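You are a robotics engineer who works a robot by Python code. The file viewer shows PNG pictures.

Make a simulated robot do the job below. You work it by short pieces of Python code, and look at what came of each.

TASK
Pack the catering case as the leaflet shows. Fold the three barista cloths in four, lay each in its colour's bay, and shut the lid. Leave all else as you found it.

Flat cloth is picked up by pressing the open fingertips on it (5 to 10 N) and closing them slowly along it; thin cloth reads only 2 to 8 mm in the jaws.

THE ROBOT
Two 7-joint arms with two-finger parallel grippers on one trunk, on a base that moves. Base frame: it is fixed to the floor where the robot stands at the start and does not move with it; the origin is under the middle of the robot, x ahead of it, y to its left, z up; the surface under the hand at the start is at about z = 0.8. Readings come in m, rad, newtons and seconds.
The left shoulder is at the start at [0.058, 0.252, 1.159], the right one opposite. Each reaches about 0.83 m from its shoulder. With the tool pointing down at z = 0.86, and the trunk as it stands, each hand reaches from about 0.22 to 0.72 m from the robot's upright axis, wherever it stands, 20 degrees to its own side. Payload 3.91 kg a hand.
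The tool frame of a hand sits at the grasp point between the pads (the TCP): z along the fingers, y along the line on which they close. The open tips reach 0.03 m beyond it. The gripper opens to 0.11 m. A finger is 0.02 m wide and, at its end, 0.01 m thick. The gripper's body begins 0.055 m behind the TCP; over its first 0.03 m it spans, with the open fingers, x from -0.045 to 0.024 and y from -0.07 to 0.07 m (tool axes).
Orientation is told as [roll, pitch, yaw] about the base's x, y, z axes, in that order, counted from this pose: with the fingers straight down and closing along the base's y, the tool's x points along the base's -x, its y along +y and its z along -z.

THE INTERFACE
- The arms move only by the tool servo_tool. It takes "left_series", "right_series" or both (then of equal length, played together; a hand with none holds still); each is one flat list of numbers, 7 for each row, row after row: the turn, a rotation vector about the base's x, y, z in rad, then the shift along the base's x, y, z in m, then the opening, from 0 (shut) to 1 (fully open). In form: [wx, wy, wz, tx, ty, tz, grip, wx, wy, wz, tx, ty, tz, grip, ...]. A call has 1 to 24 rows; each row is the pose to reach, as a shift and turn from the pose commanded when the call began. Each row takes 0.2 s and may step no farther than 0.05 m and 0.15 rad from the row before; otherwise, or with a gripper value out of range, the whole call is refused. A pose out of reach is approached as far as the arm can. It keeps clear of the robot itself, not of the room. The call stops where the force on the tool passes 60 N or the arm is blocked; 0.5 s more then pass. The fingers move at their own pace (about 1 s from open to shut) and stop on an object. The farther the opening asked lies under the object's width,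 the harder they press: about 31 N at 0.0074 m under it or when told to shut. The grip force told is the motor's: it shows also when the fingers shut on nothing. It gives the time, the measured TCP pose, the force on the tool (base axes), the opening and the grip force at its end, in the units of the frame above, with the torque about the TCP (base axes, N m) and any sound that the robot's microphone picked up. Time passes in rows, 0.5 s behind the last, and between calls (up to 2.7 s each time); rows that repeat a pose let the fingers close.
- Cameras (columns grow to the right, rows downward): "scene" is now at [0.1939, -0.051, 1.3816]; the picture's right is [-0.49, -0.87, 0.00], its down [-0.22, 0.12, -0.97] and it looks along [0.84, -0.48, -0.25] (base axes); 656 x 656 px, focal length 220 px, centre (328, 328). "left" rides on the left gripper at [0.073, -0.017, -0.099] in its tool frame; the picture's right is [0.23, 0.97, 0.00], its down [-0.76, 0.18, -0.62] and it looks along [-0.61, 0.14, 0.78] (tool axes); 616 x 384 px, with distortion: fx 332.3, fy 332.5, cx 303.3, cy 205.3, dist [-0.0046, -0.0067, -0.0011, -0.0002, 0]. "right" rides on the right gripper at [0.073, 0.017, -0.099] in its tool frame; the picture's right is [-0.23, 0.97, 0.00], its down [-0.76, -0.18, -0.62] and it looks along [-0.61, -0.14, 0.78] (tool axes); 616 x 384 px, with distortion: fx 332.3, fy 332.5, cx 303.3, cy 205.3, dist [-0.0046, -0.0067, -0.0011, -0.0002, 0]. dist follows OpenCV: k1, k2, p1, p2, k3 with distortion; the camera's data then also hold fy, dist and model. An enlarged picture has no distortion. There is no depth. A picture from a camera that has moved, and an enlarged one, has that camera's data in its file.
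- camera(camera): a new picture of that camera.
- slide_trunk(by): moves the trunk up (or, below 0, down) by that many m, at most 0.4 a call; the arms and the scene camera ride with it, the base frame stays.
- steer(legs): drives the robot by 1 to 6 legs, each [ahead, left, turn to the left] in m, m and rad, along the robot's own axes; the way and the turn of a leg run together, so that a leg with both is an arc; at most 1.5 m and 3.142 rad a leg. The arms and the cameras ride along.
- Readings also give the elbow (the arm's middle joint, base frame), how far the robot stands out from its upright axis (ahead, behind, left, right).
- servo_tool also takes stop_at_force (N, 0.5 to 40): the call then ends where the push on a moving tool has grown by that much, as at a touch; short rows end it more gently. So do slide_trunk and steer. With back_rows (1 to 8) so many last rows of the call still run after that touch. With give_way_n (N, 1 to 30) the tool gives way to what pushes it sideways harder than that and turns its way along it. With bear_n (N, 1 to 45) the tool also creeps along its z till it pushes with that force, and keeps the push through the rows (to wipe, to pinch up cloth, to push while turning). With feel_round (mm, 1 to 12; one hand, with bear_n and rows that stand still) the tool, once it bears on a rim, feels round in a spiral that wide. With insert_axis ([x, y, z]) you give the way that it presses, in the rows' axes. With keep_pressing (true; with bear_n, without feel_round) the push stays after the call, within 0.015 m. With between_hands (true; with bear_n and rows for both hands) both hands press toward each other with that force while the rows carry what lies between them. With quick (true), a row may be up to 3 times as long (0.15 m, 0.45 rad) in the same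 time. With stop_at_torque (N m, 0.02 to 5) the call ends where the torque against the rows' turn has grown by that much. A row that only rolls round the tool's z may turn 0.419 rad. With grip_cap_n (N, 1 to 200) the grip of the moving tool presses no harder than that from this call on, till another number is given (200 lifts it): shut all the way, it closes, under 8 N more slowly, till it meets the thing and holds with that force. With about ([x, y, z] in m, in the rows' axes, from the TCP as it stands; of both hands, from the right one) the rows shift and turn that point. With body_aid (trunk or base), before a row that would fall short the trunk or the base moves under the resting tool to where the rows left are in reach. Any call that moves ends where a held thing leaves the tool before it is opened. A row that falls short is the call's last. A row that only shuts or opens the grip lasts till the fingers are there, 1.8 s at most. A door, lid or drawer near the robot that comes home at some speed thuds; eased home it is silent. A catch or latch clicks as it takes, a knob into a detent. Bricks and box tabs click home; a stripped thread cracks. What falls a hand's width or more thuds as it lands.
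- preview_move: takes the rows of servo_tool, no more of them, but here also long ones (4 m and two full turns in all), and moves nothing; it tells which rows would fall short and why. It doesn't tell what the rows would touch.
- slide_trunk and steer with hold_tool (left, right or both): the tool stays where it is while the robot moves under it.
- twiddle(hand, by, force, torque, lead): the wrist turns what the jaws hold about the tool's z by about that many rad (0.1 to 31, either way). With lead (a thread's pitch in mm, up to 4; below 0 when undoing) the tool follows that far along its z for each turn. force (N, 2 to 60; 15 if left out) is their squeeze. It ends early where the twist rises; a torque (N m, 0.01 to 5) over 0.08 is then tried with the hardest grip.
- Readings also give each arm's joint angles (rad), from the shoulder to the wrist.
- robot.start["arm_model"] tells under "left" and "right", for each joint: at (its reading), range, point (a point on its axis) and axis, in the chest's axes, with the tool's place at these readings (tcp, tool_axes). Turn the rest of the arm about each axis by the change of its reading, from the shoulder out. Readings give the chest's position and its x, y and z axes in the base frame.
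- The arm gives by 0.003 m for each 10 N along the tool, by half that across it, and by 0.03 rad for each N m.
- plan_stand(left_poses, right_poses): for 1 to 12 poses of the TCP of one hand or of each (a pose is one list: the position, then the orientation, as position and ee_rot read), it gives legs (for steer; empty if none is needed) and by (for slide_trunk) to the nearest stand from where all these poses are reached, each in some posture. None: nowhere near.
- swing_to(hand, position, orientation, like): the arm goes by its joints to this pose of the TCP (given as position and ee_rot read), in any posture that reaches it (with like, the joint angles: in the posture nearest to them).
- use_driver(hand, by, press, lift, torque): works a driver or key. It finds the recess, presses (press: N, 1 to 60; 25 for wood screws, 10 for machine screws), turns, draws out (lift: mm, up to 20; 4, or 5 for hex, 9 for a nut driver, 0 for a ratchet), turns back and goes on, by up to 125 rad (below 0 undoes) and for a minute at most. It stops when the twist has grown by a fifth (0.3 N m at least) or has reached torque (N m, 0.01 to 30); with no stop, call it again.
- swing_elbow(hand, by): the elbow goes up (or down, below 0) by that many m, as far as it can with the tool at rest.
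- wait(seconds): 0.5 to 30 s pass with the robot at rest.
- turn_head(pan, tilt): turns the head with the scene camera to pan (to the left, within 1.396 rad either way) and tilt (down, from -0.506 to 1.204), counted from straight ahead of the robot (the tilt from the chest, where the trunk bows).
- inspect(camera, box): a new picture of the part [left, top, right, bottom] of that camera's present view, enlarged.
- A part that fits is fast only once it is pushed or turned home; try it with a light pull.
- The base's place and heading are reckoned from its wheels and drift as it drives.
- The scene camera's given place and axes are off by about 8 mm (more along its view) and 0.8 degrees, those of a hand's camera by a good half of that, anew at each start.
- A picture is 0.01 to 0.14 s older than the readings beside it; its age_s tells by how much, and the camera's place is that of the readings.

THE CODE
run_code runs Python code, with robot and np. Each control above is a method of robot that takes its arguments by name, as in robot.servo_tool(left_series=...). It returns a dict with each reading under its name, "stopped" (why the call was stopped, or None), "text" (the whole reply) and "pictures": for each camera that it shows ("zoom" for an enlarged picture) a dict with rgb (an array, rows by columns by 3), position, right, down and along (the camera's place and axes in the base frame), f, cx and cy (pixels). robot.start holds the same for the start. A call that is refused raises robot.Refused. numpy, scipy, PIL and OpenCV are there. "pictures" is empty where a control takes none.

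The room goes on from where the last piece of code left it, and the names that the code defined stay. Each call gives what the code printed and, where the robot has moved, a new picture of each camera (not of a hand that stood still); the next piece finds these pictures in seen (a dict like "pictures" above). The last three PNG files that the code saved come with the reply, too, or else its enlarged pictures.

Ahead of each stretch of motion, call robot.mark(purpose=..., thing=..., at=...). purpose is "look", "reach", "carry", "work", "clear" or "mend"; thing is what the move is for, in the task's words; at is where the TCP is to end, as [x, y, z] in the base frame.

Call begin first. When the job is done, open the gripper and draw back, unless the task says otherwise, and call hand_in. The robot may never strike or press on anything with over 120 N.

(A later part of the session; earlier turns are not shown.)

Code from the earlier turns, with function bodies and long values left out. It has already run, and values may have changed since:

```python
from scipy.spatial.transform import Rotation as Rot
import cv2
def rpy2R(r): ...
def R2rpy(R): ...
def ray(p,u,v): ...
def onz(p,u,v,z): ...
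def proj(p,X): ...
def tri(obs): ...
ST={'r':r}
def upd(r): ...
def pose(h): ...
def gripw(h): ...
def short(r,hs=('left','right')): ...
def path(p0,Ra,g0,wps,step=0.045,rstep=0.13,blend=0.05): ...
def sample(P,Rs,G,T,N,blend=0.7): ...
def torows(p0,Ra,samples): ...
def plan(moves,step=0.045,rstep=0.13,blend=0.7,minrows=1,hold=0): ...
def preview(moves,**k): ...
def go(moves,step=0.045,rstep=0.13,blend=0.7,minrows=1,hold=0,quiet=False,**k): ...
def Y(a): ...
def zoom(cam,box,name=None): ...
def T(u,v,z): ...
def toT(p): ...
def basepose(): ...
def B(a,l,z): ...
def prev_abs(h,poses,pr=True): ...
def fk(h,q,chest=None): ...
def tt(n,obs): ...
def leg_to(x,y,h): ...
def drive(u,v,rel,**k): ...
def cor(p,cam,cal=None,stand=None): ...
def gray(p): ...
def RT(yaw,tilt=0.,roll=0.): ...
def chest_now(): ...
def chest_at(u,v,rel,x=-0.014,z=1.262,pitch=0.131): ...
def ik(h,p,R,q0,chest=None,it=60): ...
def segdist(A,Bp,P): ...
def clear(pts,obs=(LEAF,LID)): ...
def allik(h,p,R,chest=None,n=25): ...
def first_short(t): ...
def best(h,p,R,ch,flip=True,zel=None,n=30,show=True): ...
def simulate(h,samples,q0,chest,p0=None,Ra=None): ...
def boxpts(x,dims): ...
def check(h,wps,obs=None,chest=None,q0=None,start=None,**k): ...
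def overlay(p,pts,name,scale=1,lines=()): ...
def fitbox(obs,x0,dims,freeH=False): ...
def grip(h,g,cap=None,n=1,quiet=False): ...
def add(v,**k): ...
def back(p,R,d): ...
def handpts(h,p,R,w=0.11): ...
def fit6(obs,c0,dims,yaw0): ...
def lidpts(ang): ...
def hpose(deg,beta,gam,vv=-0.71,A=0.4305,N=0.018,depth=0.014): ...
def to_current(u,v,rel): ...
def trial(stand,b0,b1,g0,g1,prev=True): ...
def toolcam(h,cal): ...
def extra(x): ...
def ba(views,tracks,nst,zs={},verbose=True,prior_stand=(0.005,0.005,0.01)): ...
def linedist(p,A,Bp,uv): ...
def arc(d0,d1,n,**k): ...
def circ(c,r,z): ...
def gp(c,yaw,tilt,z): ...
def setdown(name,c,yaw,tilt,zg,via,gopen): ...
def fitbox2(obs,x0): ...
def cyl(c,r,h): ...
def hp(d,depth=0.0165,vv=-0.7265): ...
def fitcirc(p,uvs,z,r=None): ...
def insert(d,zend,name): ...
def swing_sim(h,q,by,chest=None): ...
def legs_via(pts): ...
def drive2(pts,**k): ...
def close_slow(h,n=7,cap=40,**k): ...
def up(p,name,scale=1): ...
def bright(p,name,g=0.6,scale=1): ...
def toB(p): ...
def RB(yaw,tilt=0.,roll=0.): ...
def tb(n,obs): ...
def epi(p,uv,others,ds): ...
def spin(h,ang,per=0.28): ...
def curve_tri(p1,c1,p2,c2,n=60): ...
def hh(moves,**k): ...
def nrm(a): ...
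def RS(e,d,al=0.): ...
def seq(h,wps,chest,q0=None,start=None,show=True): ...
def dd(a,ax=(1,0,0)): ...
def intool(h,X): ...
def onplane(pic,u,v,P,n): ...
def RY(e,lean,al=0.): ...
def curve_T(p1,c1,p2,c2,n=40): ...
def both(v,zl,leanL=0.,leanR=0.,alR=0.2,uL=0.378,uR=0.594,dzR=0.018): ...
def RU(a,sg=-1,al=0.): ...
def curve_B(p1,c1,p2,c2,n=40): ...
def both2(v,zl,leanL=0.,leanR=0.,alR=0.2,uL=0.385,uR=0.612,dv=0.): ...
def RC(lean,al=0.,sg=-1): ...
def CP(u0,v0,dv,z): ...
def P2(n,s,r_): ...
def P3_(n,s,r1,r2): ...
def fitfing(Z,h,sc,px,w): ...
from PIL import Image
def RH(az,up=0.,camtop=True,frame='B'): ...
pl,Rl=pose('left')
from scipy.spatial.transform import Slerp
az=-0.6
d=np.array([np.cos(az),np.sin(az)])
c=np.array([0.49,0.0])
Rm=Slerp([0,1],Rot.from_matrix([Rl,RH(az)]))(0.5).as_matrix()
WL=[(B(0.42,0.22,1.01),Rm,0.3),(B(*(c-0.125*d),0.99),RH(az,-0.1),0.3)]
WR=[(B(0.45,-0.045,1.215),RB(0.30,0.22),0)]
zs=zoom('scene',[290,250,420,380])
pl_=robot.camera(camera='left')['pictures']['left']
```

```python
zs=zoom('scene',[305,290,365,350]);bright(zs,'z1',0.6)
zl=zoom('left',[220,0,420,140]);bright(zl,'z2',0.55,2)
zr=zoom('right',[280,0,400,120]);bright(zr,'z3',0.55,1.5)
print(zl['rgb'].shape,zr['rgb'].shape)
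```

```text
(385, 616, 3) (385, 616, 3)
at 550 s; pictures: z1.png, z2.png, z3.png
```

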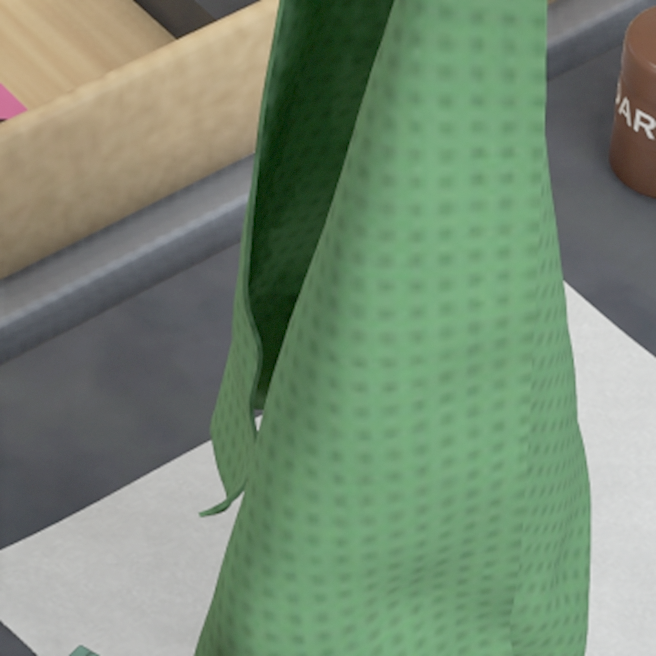

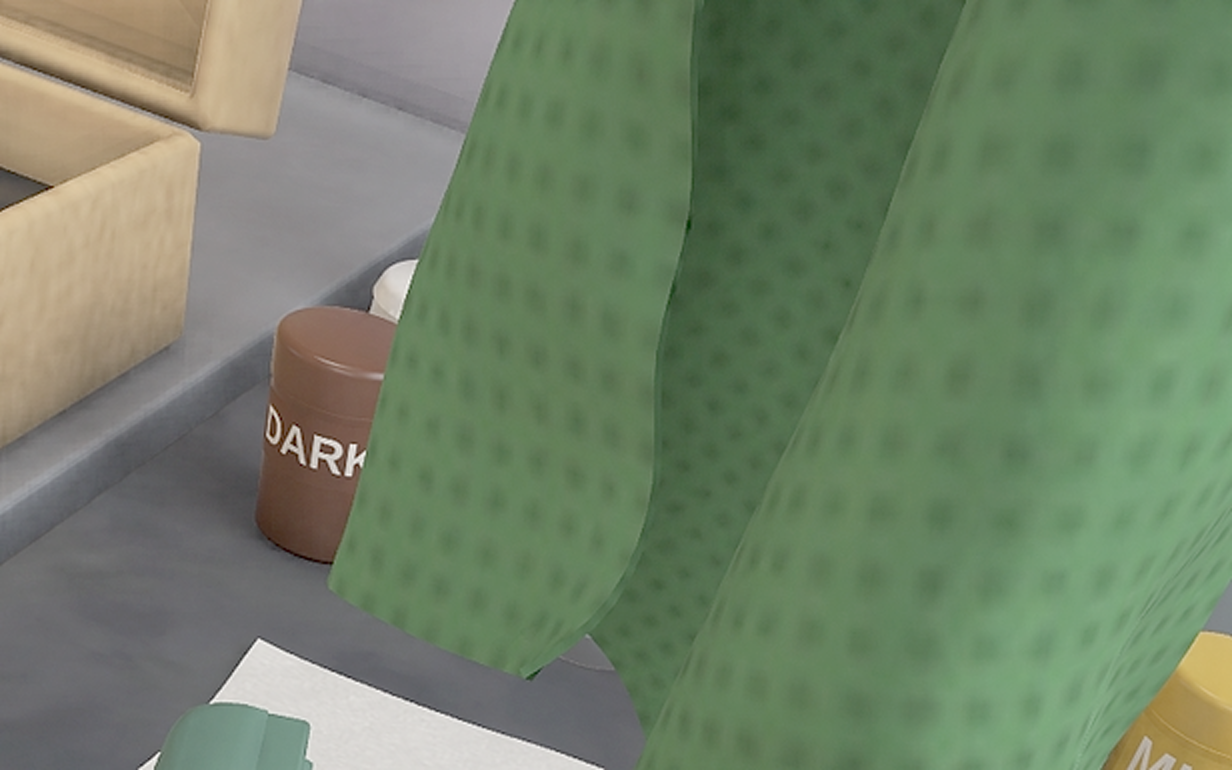

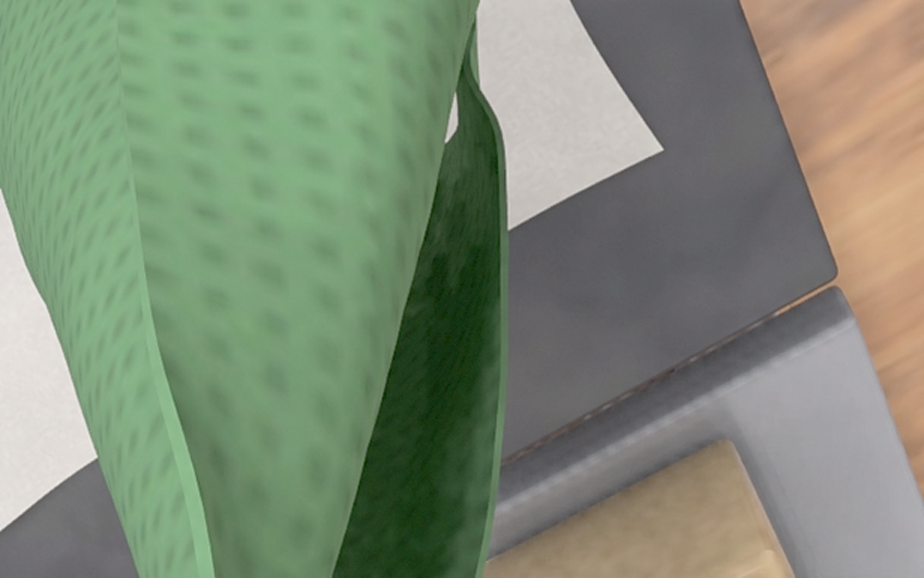

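```python
ps_=cor(zs,'scene');pl2=cor(zl,'left')
Xc=tb('corner',[(ps_,200,515),(pl2,525/2,676/2)])
Xf=tb('fold',[(ps_,212,430),(pl2,328/2,585/2)])
c2=np.array([(525,676),(580,635),(620,580),(650,500),(660,350),(690,220),(697,0)])/2
E=curve_B(ps_,[(222,508),(245,485),(255,440),(260,360),(247,290),(252,200)],pl2,c2)
pr_,Rr=pose('right');tipR=pr_+0.025*Rr[:,2];print('tipR',toB(tipR),np.linalg.norm(Xc-tipR))
for X in [Xc,Xf]+E: print(np.round(intool('left',X),4))
# middle panel silhouette in the left view
c3=np.array([(645,760),(700,640),(770,490),(850,310),(965,0)])/2
print('panel');M_=curve_B(ps_,[(200,640),(235,520),(270,390)],pl2,c3)
for X in M_: print(np.round(intool('left',X),4))
```

```text
corner [0.4592 0.0106 0.9673] [array([-0.3, -0.8]), array([0.5, 0.8])]
fold [0.502  0.009  0.9523] [array([-3.3, -6.7]), array([4.6, 6.3])]
[222 508] [262. 338.] [0.4653 0.0053 0.9627] 3.1
[245 485] [306. 295.] [ 0.4613 -0.0005  0.976 ] 0.3
[255 440] [326. 230.] [ 0.4633 -0.0029  0.9905] 0.3
[260 360] [344. 115.] [ 0.4689 -0.0039  1.0127] 0.4
[247 290] [348.   2.] [ 0.4728 -0.0008  1.0322] 0.6
[252 200] [348.   0.] [ 0.4893 -0.0062  1.0348] 111.8
tipR [ 0.4561 -0.0428  1.1926] 0.2315439114153991
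[-0.0128  0.007   0.094 ]
[-0.0244 -0.0157  0.1316]
[-0.0167  0.008   0.1025]
[-0.0033  0.015   0.1012]
[0.0114 0.0156 0.1027]
[0.034  0.0132 0.1058]
[0.0535 0.0083 0.1053]
[0.0576 0.0034 0.1217]
panel
[200 640] [322. 380.] [0.4279 0.0121 0.97  ] 87.7
[235 520] [359. 301.] [0.4426 0.0018 0.9857] 0.3
[270 390] [453.  80.] [ 0.4451 -0.006   1.0287] 0.3
[-0.0126  0.0234  0.0673]
[0.0048 0.0235 0.0835]
[0.0482 0.0282 0.0858]
at 550 s; pictures: none, as the robot has not moved
```

```python
R1=RH(-0.62,-0.15)
Ee=B(0.470,-0.0035,1.017)
pin=Ee-R1@np.array([0,0.0105,0.011])
ppre=pin-R1[:,2]*0.05
print(toB(pin),toB(ppre))
robot.mark(purpose='reach',thing='green barista cloth',at=list(map(float,pin)))
r=go({'left':[(ppre,R1,0.27),(pin,R1,0.27)]},step=0.016)
zs=zoom('scene',[290,280,380,370]);bright(zs,'z1',0.6)
zl=zoom('left',[200,40,420,260]);bright(zl,'z2',0.55,2)
```

```text
[0.4672 0.0114 1.0186] [0.427  0.0401 1.0261]
left: p=[-0.0693 -1.332   1.0202] rpy=[0.043 1.415 3.068] F=[-0.3, 0.8, -0.3] T=[-0.02, -0.01, 0.01] w=0.0305 gf=0.1 q=[1.433, 0.571, -1.937, 2.023, -0.517, -0.944, -1.257] el=[-0.4134, -1.0689, 1.1638]
t=552.0 base=[-0.4717, -1.5671, 0.502] chest=[-0.4833, -1.5735, 1.259] trunk=[-0.51, 0.004] stopped=None
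  left joints allow a turn about the tool's z of: [2.269, -5.061]
at 553 s; pictures: scene, left, z1.png, z2.png
```

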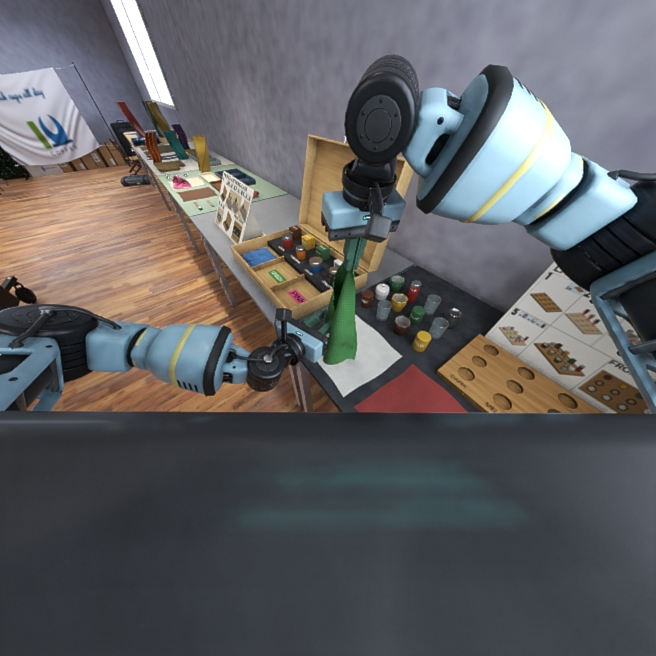

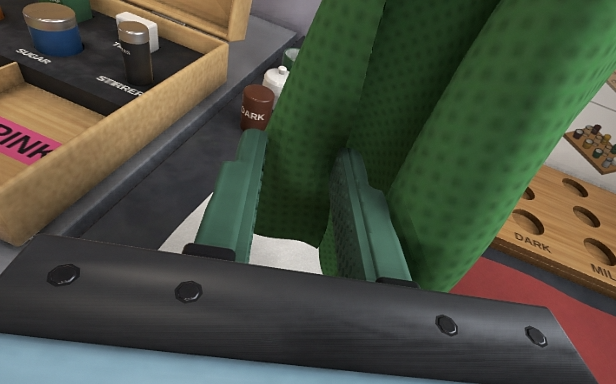

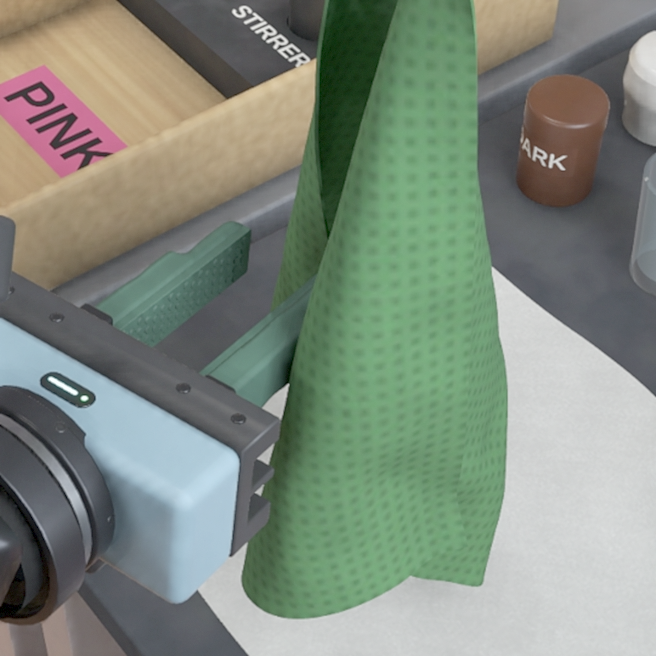

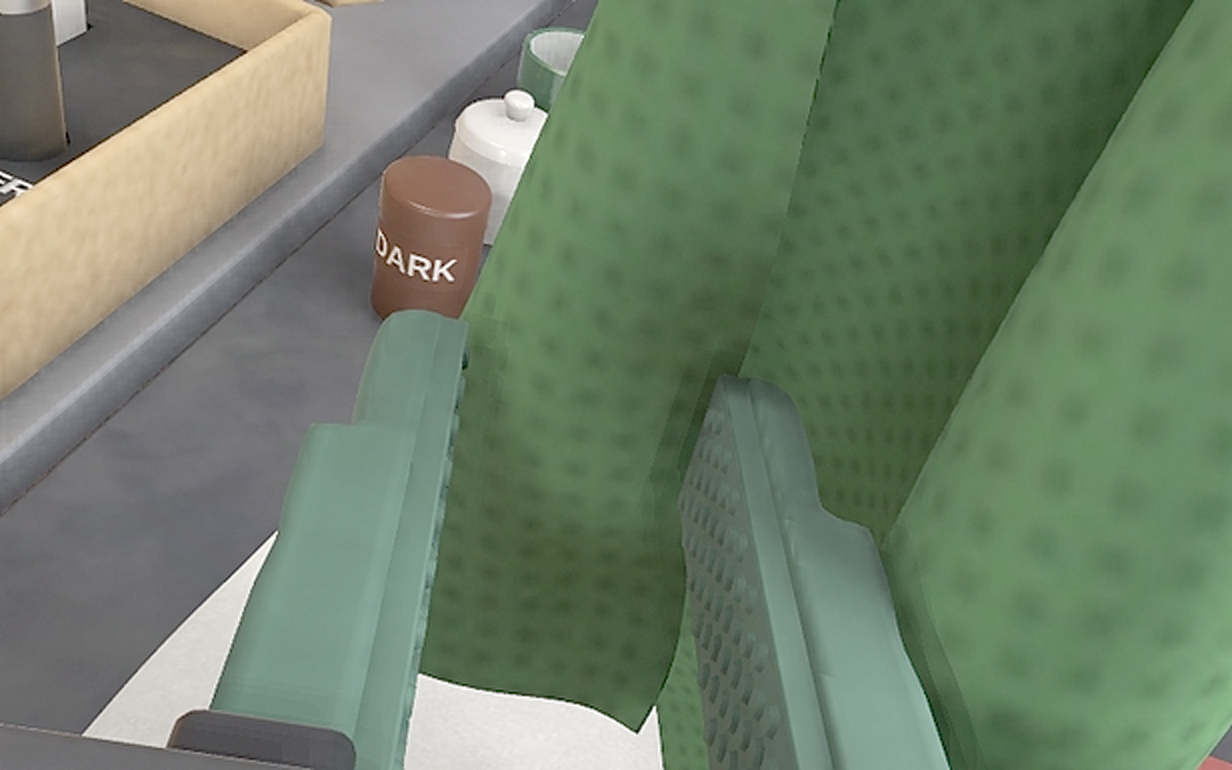

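```python
zs=zoom('scene',[300,285,360,345]);bright(zs,'z1',0.6)
zl=zoom('left',[200,0,460,280]);bright(zl,'z2',0.55,2)
zr=zoom('right',[280,0,440,120]);bright(zr,'z3',0.55,2)
```

```text
at 555 s; pictures: z1.png, z2.png, z3.png
```

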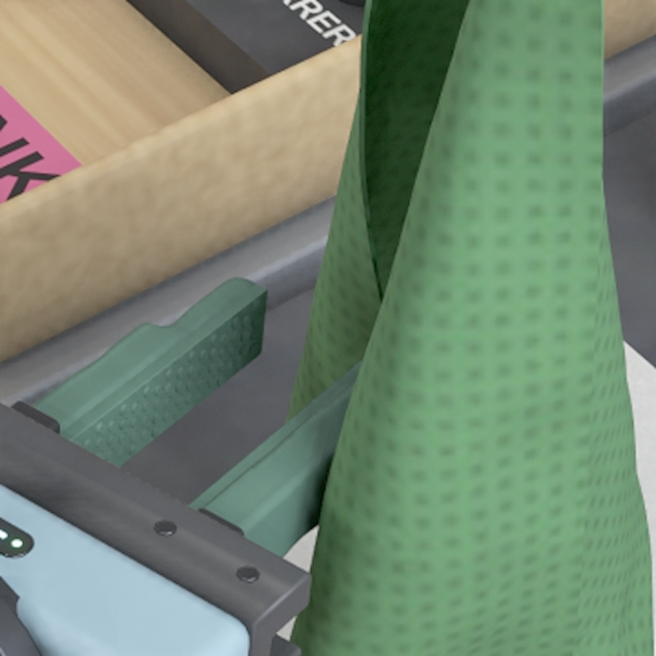

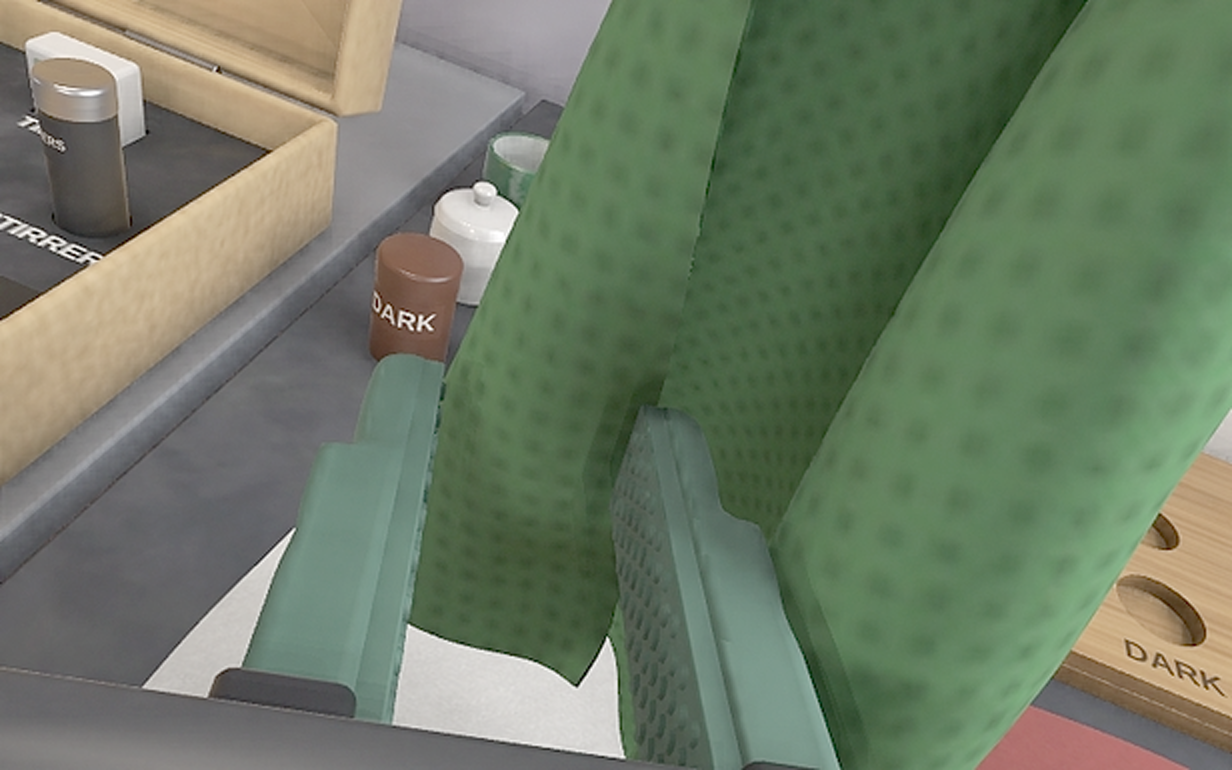

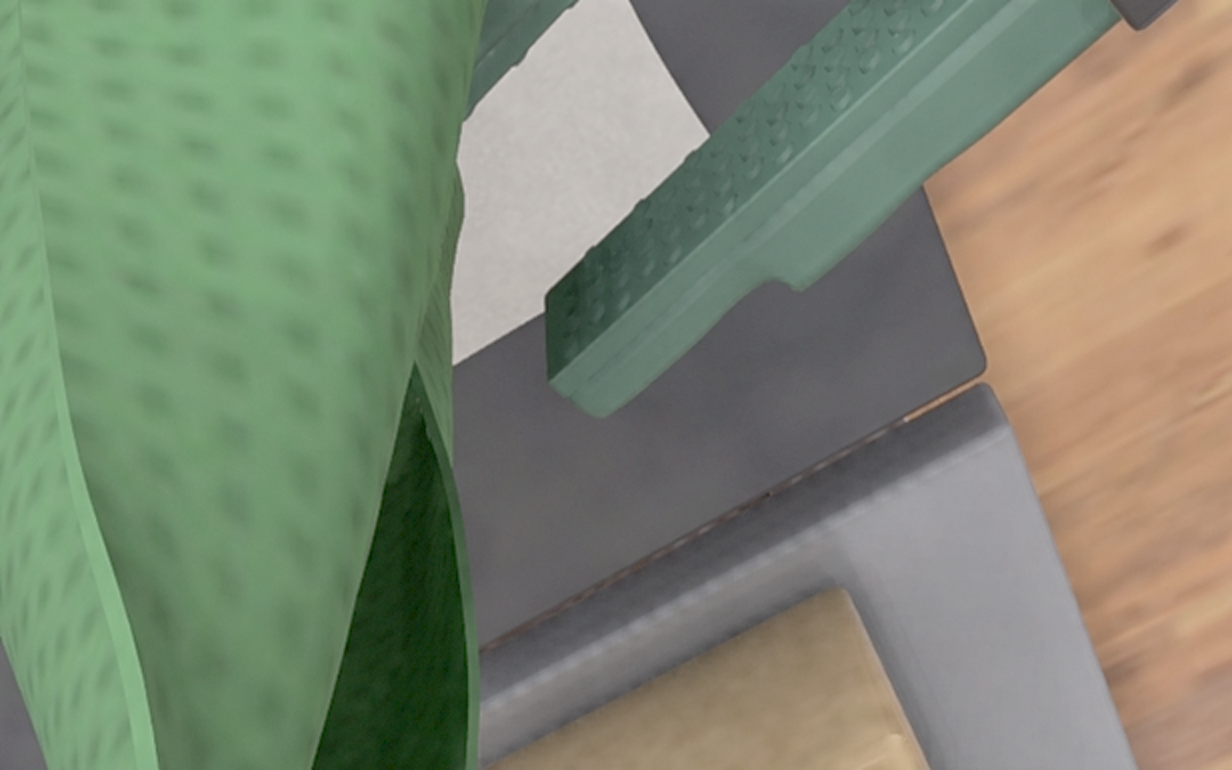

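```python
R2=RH(-0.85,-0.15)
Ee2=B(0.474,-0.001,1.045)
p2=Ee2-R2@np.array([0,0.006,0.045])
p,R=pose('left')
print(toB(p2),intool('left',p2))
robot.mark(purpose='mend',thing='green barista cloth',at=list(map(float,p2)))
r=go({'left':[(p-R[:,2]*0.022,R,0.27),(p2,R2,0.27)]},step=0.016,rstep=0.08)
```

```text
[0.4491 0.0364 1.0517] [ 0.0269 -0.0096 -0.0321]
left: p=[-0.0931 -1.3178  1.0493] rpy=[0.003 1.422 2.79 ] F=[0.4, 0.1, 0.8] T=[-0.01, -0.02, -0.04] w=0.0305 gf=0.0 q=[1.52, 0.747, -1.946, 2.091, -0.656, -0.607, -1.157] el=[-0.4589, -1.0386, 1.1939]
t=556.0 base=[-0.4717, -1.5671, 0.502] chest=[-0.4836, -1.5736, 1.2592] trunk=[-0.51, 0.004] stopped=None
  left joints allow a turn about the tool's z of: [2.269, -6.283]
at 556 s; pictures: scene, left
```

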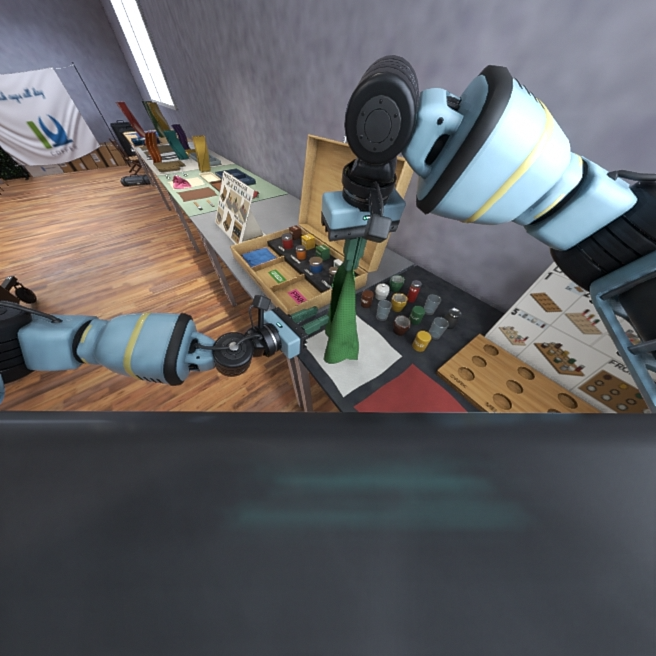

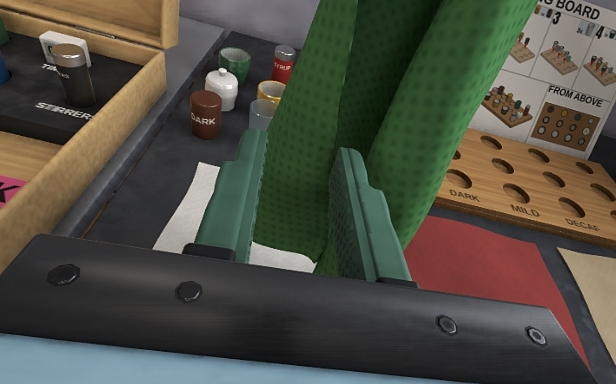

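```python
zs=zoom('scene',[295,275,375,355]);bright(zs,'z1',0.6)
zl=zoom('left',[200,0,460,280]);bright(zl,'z2',0.55,2)
zr=zoom('right',[280,0,440,120]);bright(zr,'z3',0.55,2)
```

```text
at 557 s; pictures: z1.png, z2.png, z3.png
```

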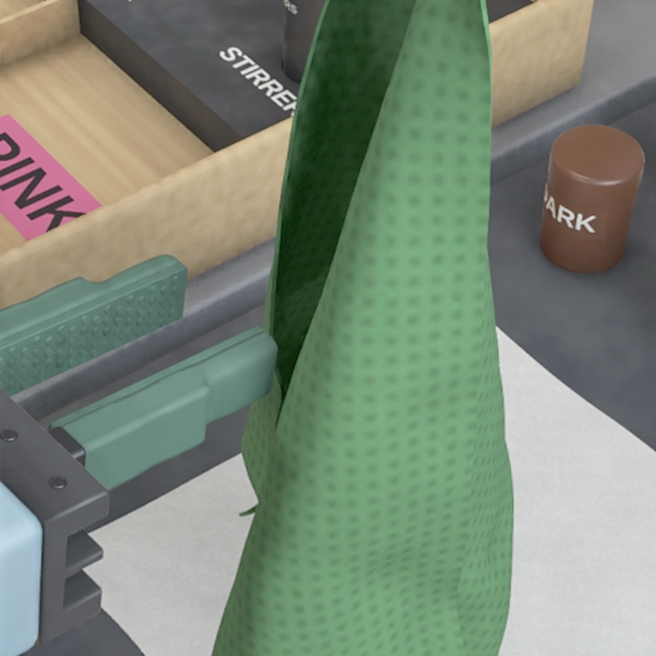

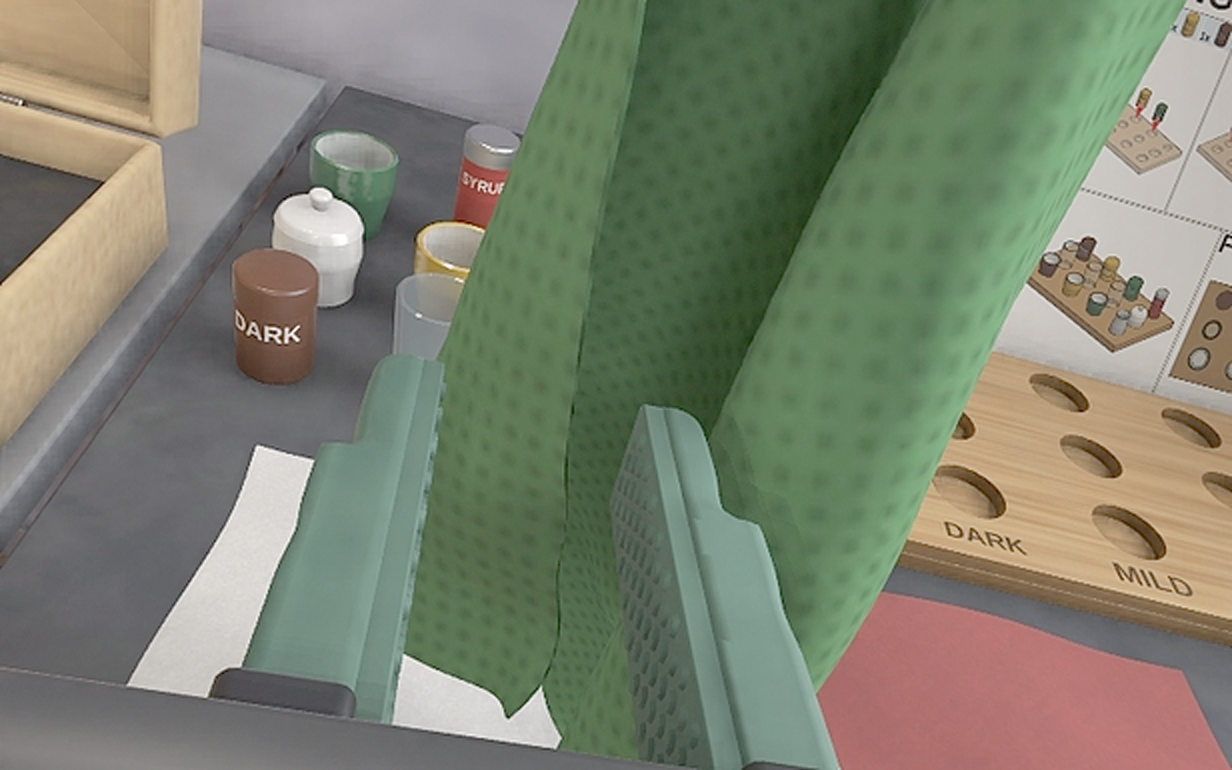

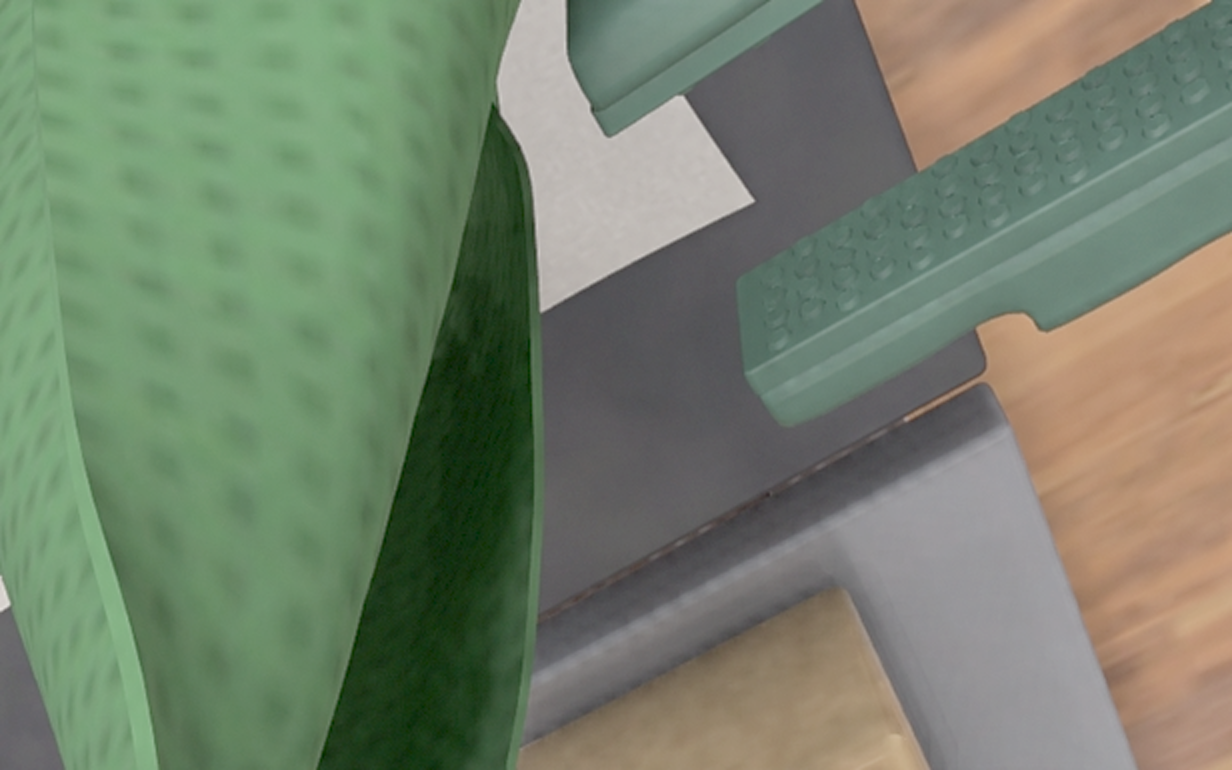

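```python
ps_=cor(zs,'scene');pl2=cor(zl,'left');pr2=cor(zr,'right')
c2=np.array([(508,716),(545,680),(560,600),(567,480),(578,380),(600,210),(645,0)])/2
E=curve_B(ps_,[(240,513),(256,505),(268,320),(274,260),(282,190)],pl2,c2)
for X in E: print(np.round(intool('left',X),4))
E2=curve_B(pr2,np.array([(505,120),(528,190),(538,320),(541,480),(530,700)])/2,pl2,c2)
for X in E2: print(np.round(intool('left',X),4))
p,R=pose('left')
for a in ([0.01,0.015,0.03],[0.01,-0.015,0.03],[-0.01,-0.015,0.03]):
    X=p+R@np.array(a);print(a,proj(ps_,X),proj(pl2,X)*2,proj(pr2,X)*2)
```

```text
[240 513] [254. 358.] [0.458  0.0075 0.968 ] 4.0
[256 505] [263. 349.] [0.458  0.0025 0.9715] 0.7
[268 320] [288. 203.] [ 0.4713 -0.0011  1.0431] 0.8
[274 260] [295. 146.] [ 0.4765 -0.0028  1.0626] 0.8
[282 190] [308.  67.] [ 0.4812 -0.005   1.0855] 0.4
[-0.0766  0.0142  0.0376]
[-0.0725  0.0175  0.0408]
[-0.      0.0098  0.0415]
[0.0199 0.0071 0.0432]
[0.0433 0.0049 0.0445]
[252.  60.] [282. 264.] [ 0.4649 -0.0001  1.0187] 0.7
[264.  95.] [284. 235.] [0.4672 0.0014 1.0328] 0.4
[269. 160.] [291. 176.] [0.4723 0.0006 1.0548] 0.1
[270. 240.] [303.  93.] [ 0.4781 -0.0013  1.0798] 0.6
[265. 350.] [322.   0.] [ 0.4859 -0.0052  1.1043] 37.0
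[-0.0249  0.014   0.0403]
[-0.0109  0.0113  0.0386]
[0.0114 0.0079 0.0392]
[0.037  0.0048 0.0406]
[0.0624 0.0015 0.0449]
[0.01, 0.015, 0.03] [254.0623 316.6579] [624.8281 394.2147] [577.7234 220.0592]
[0.01, -0.015, 0.03] [188.8307 262.9677] [436.6962 353.8722] [700.0688 422.2654]
[-0.01, -0.015, 0.03] [183.2945 314.4586] [417.5927 462.2651] [693.1369 327.8189]
at 557 s; pictures: none, as the robot has not moved
```

```python
p,R=pose('left')
p1=p+R@np.array([0,0.003,0.008]);p2=p+R@np.array([0,0.002,0.026])
robot.mark(purpose='reach',thing='green barista cloth',at=list(map(float,p2)))
r=go({'left':[(p1,R,0.27),(p2,R,0.27)]},step=0.008,rstep=0.08)
zs=zoom('scene',[295,275,375,355]);bright(zs,'z1',0.6)
zl=zoom('left',[200,0,460,280]);bright(zl,'z2',0.55,2)
zr=zoom('right',[280,0,440,120]);bright(zr,'z3',0.55,2)
```

```text
left: p=[-0.0694 -1.3296  1.0464] rpy=[0.008 1.424 2.796] F=[-0.7, -0.5, 0.0] T=[-0.01, -0.01, 0.01] w=0.0305 gf=0.0 q=[1.513, 0.668, -1.929, 2.018, -0.63, -0.607, -1.157] el=[-0.4364, -1.0509, 1.1911]
t=558.3 base=[-0.4717, -1.5671, 0.502] chest=[-0.4835, -1.5736, 1.2592] trunk=[-0.51, 0.004] stopped=None
  left joints allow a turn about the tool's z of: [2.443, -5.934]
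at 560 s; pictures: scene, left, z1.png, z2.png, z3.png
```

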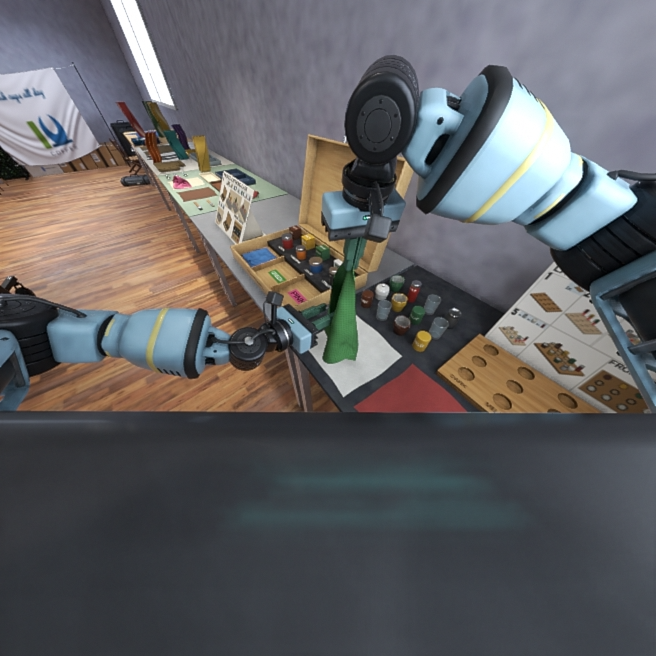

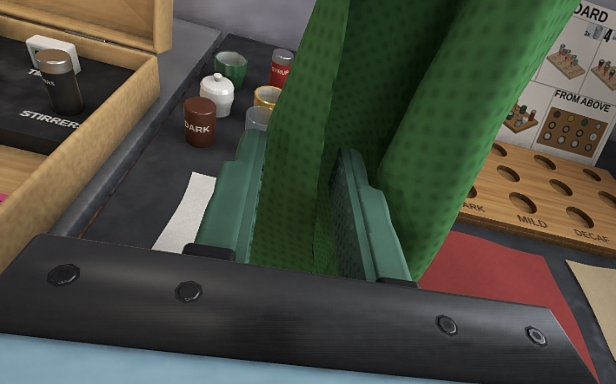

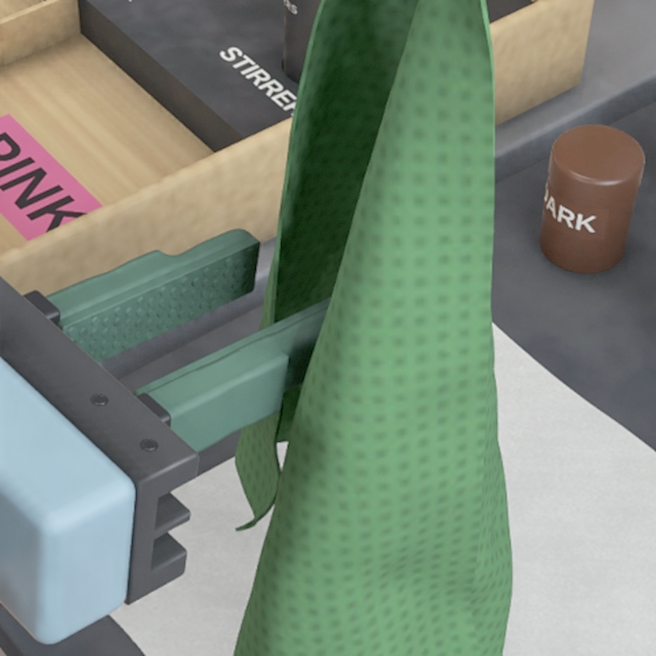

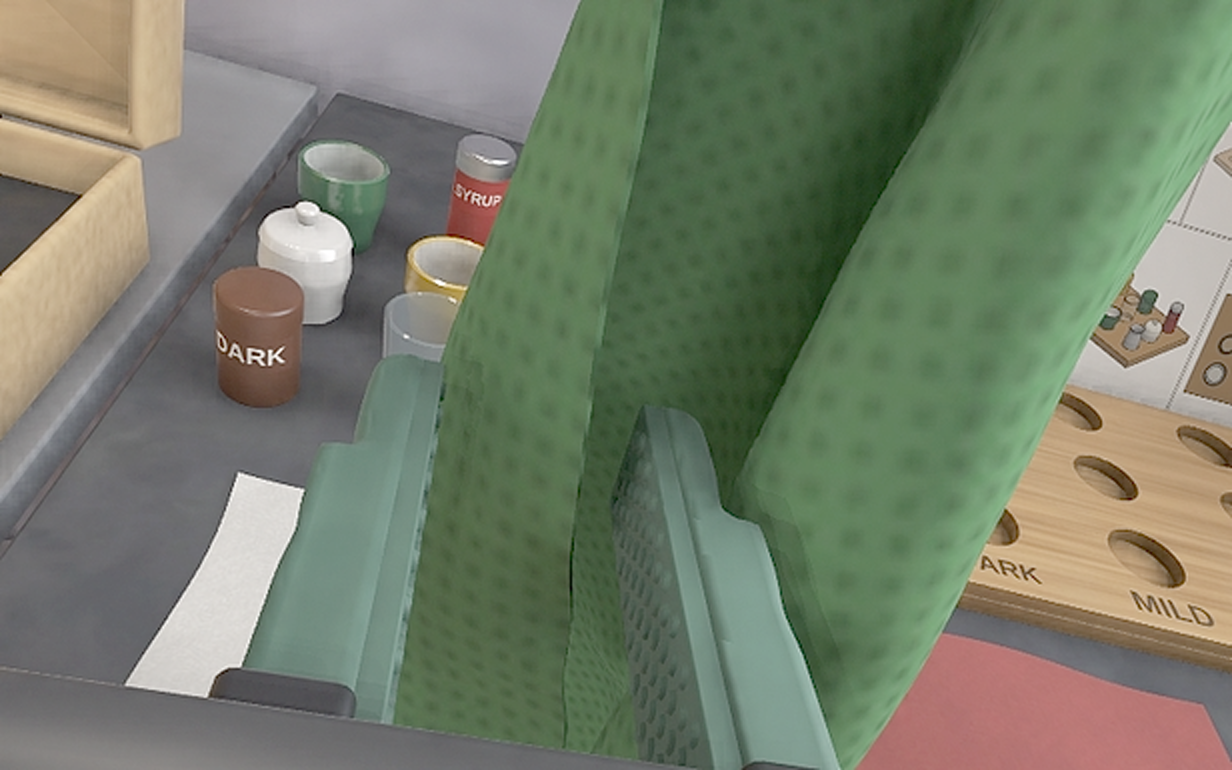

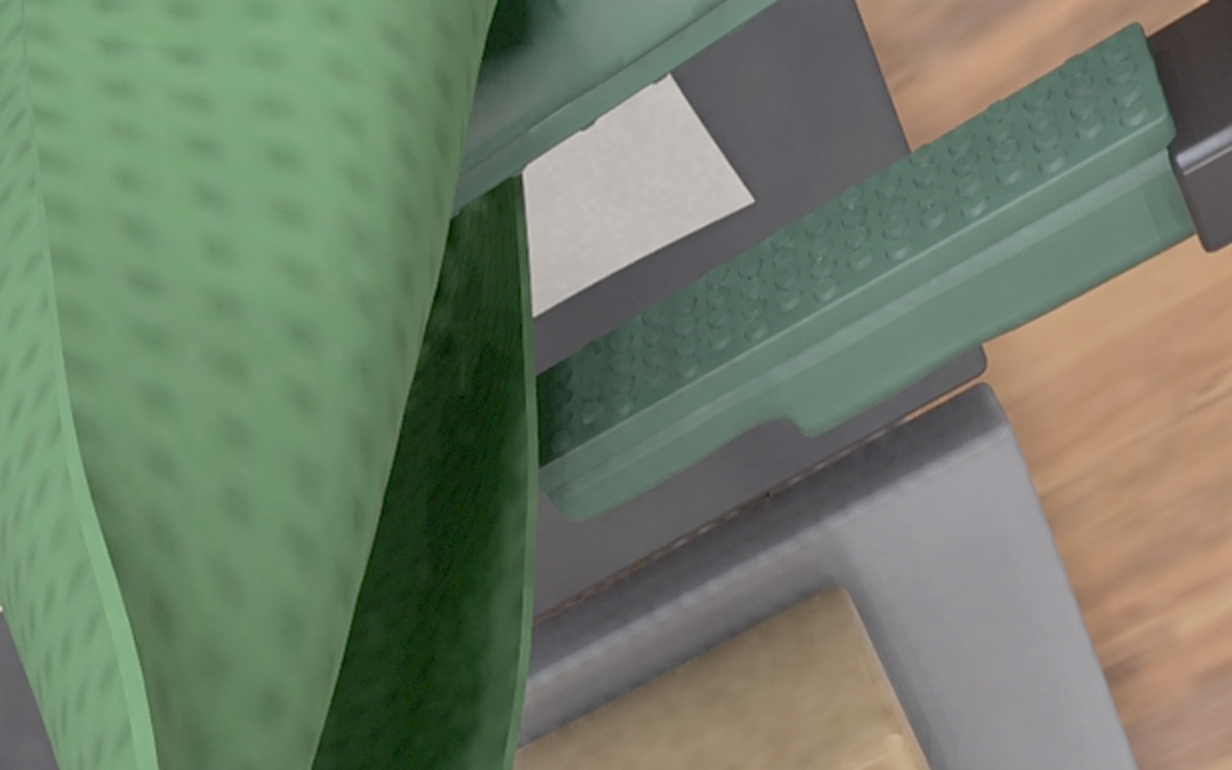

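```python
Ra=RH(-0.68,-0.15);Rb=RH(-0.55,-0.15)
pa=B(0.469,-0.001,1.030)-Ra@np.array([0,0.005,0.010])
pb=B(0.461,-0.001,0.985)-Rb@np.array([0,0.002,0.008])
print(toB(pa),toB(pb),toB(pose('left')[0]))
robot.mark(purpose='reach',thing='green barista cloth',at=list(map(float,pb)))
r=go({'left':[(pa,Ra,0.19),(pb,Rb,0.13)]},step=0.009,rstep=0.05)
zs=zoom('scene',[295,285,375,365]);bright(zs,'z1',0.6)
zl=zoom('left',[200,40,440,280]);bright(zl,'z2',0.55,2)
```

```text
[0.4645 0.0091 1.0315] [0.4553 0.0048 0.9862] [0.4669 0.0146 1.0464]
left: p=[-0.0764 -1.3425  0.9863] rpy=[-0.005  1.421  3.09 ] F=[0.5, 0.4, -0.9] T=[0.0, -0.02, -0.02] w=0.0125 gf=0.0 q=[1.347, 0.506, -1.96, 1.981, -0.572, -1.075, -1.248] el=[-0.407, -1.0887, 1.1359]
t=562.8 base=[-0.4717, -1.5671, 0.502] chest=[-0.4833, -1.5734, 1.259] trunk=[-0.51, 0.004] stopped=None
  left joints allow a turn about the tool's z of: [2.269, -5.061]
at 564 s; pictures: scene, left, z1.png, z2.png
```

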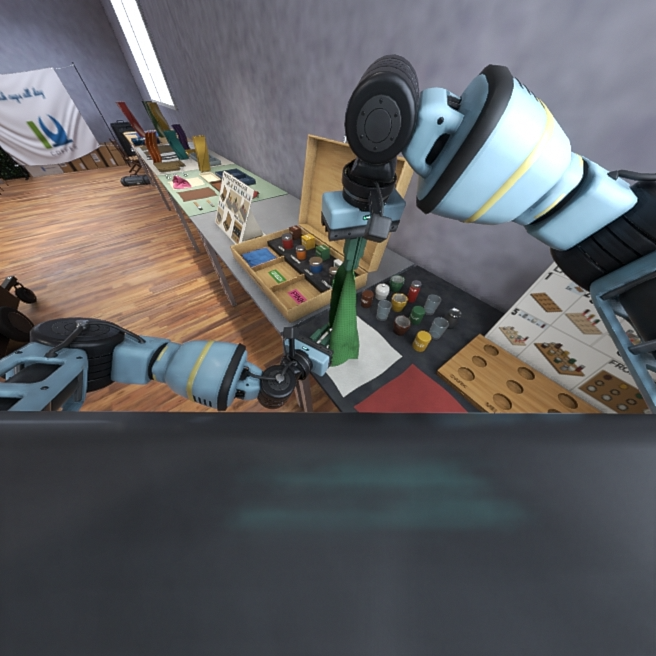

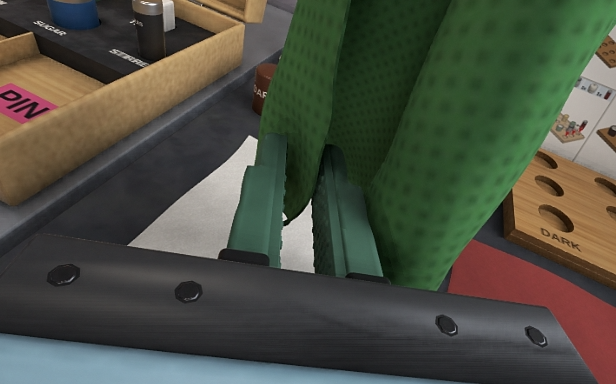

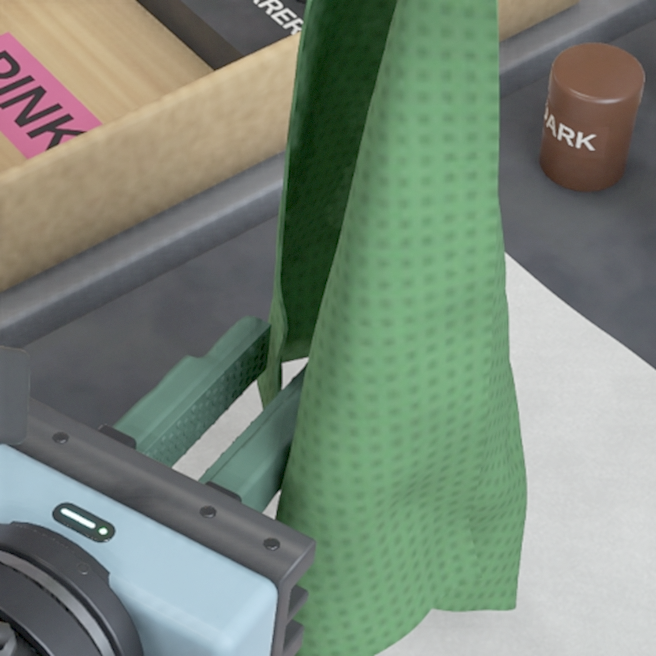

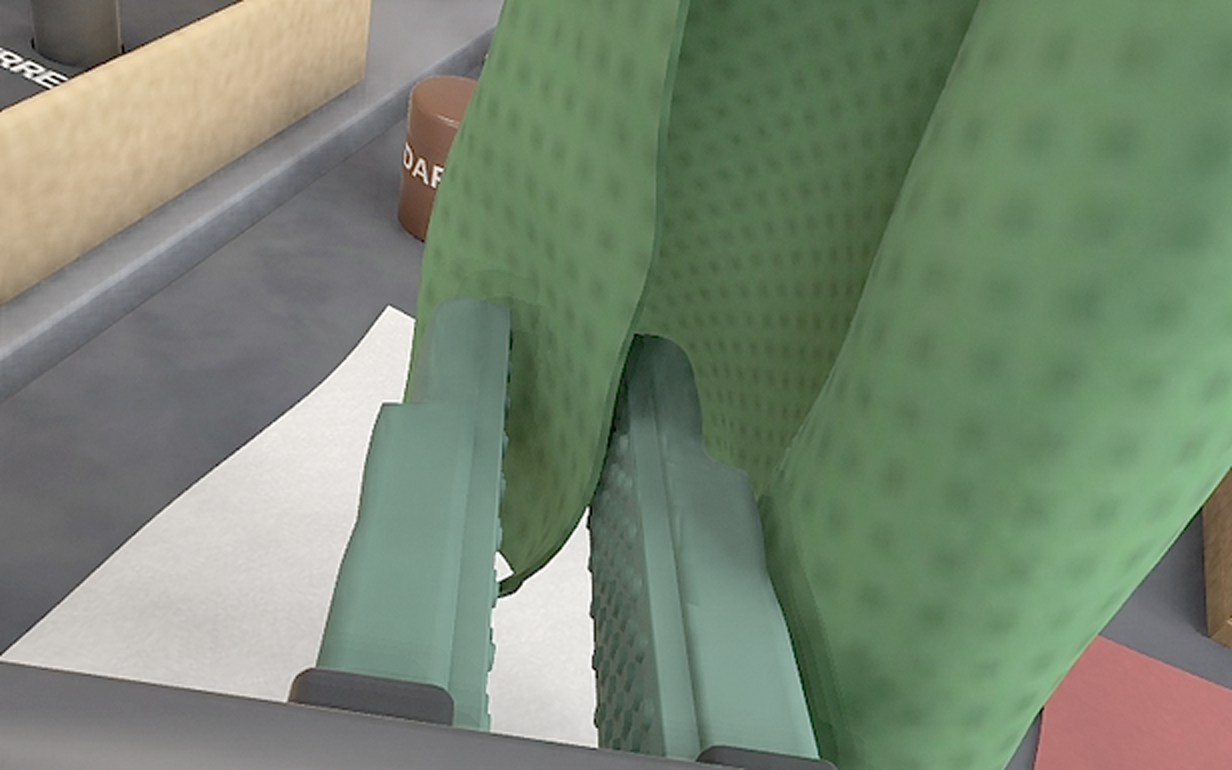

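```python
zs=zoom('scene',[310,310,346,346]);bright(zs,'z1',0.55)
ps_=cor(zs,'scene');pl2=cor(zl,'left')
p,R=pose('left')
im=(255*(zs['rgb']/255.)**0.55).astype(np.uint8).copy()
w=ST['r']['left_grip_width']/2
for s in(-1,1):
    pts=[proj(ps_,p+R@np.array([x,s*w,z_])) for x,z_ in[(0.01,-0.03),(0.01,0.03),(-0.01,0.03),(-0.01,-0.03)]]
    cv2.polylines(im,[np.int32(pts)],False,(255,0,0),1)
Image.fromarray(im).save('z3.png')
```

```text
at 564 s; pictures: z1.png, z3.png
```

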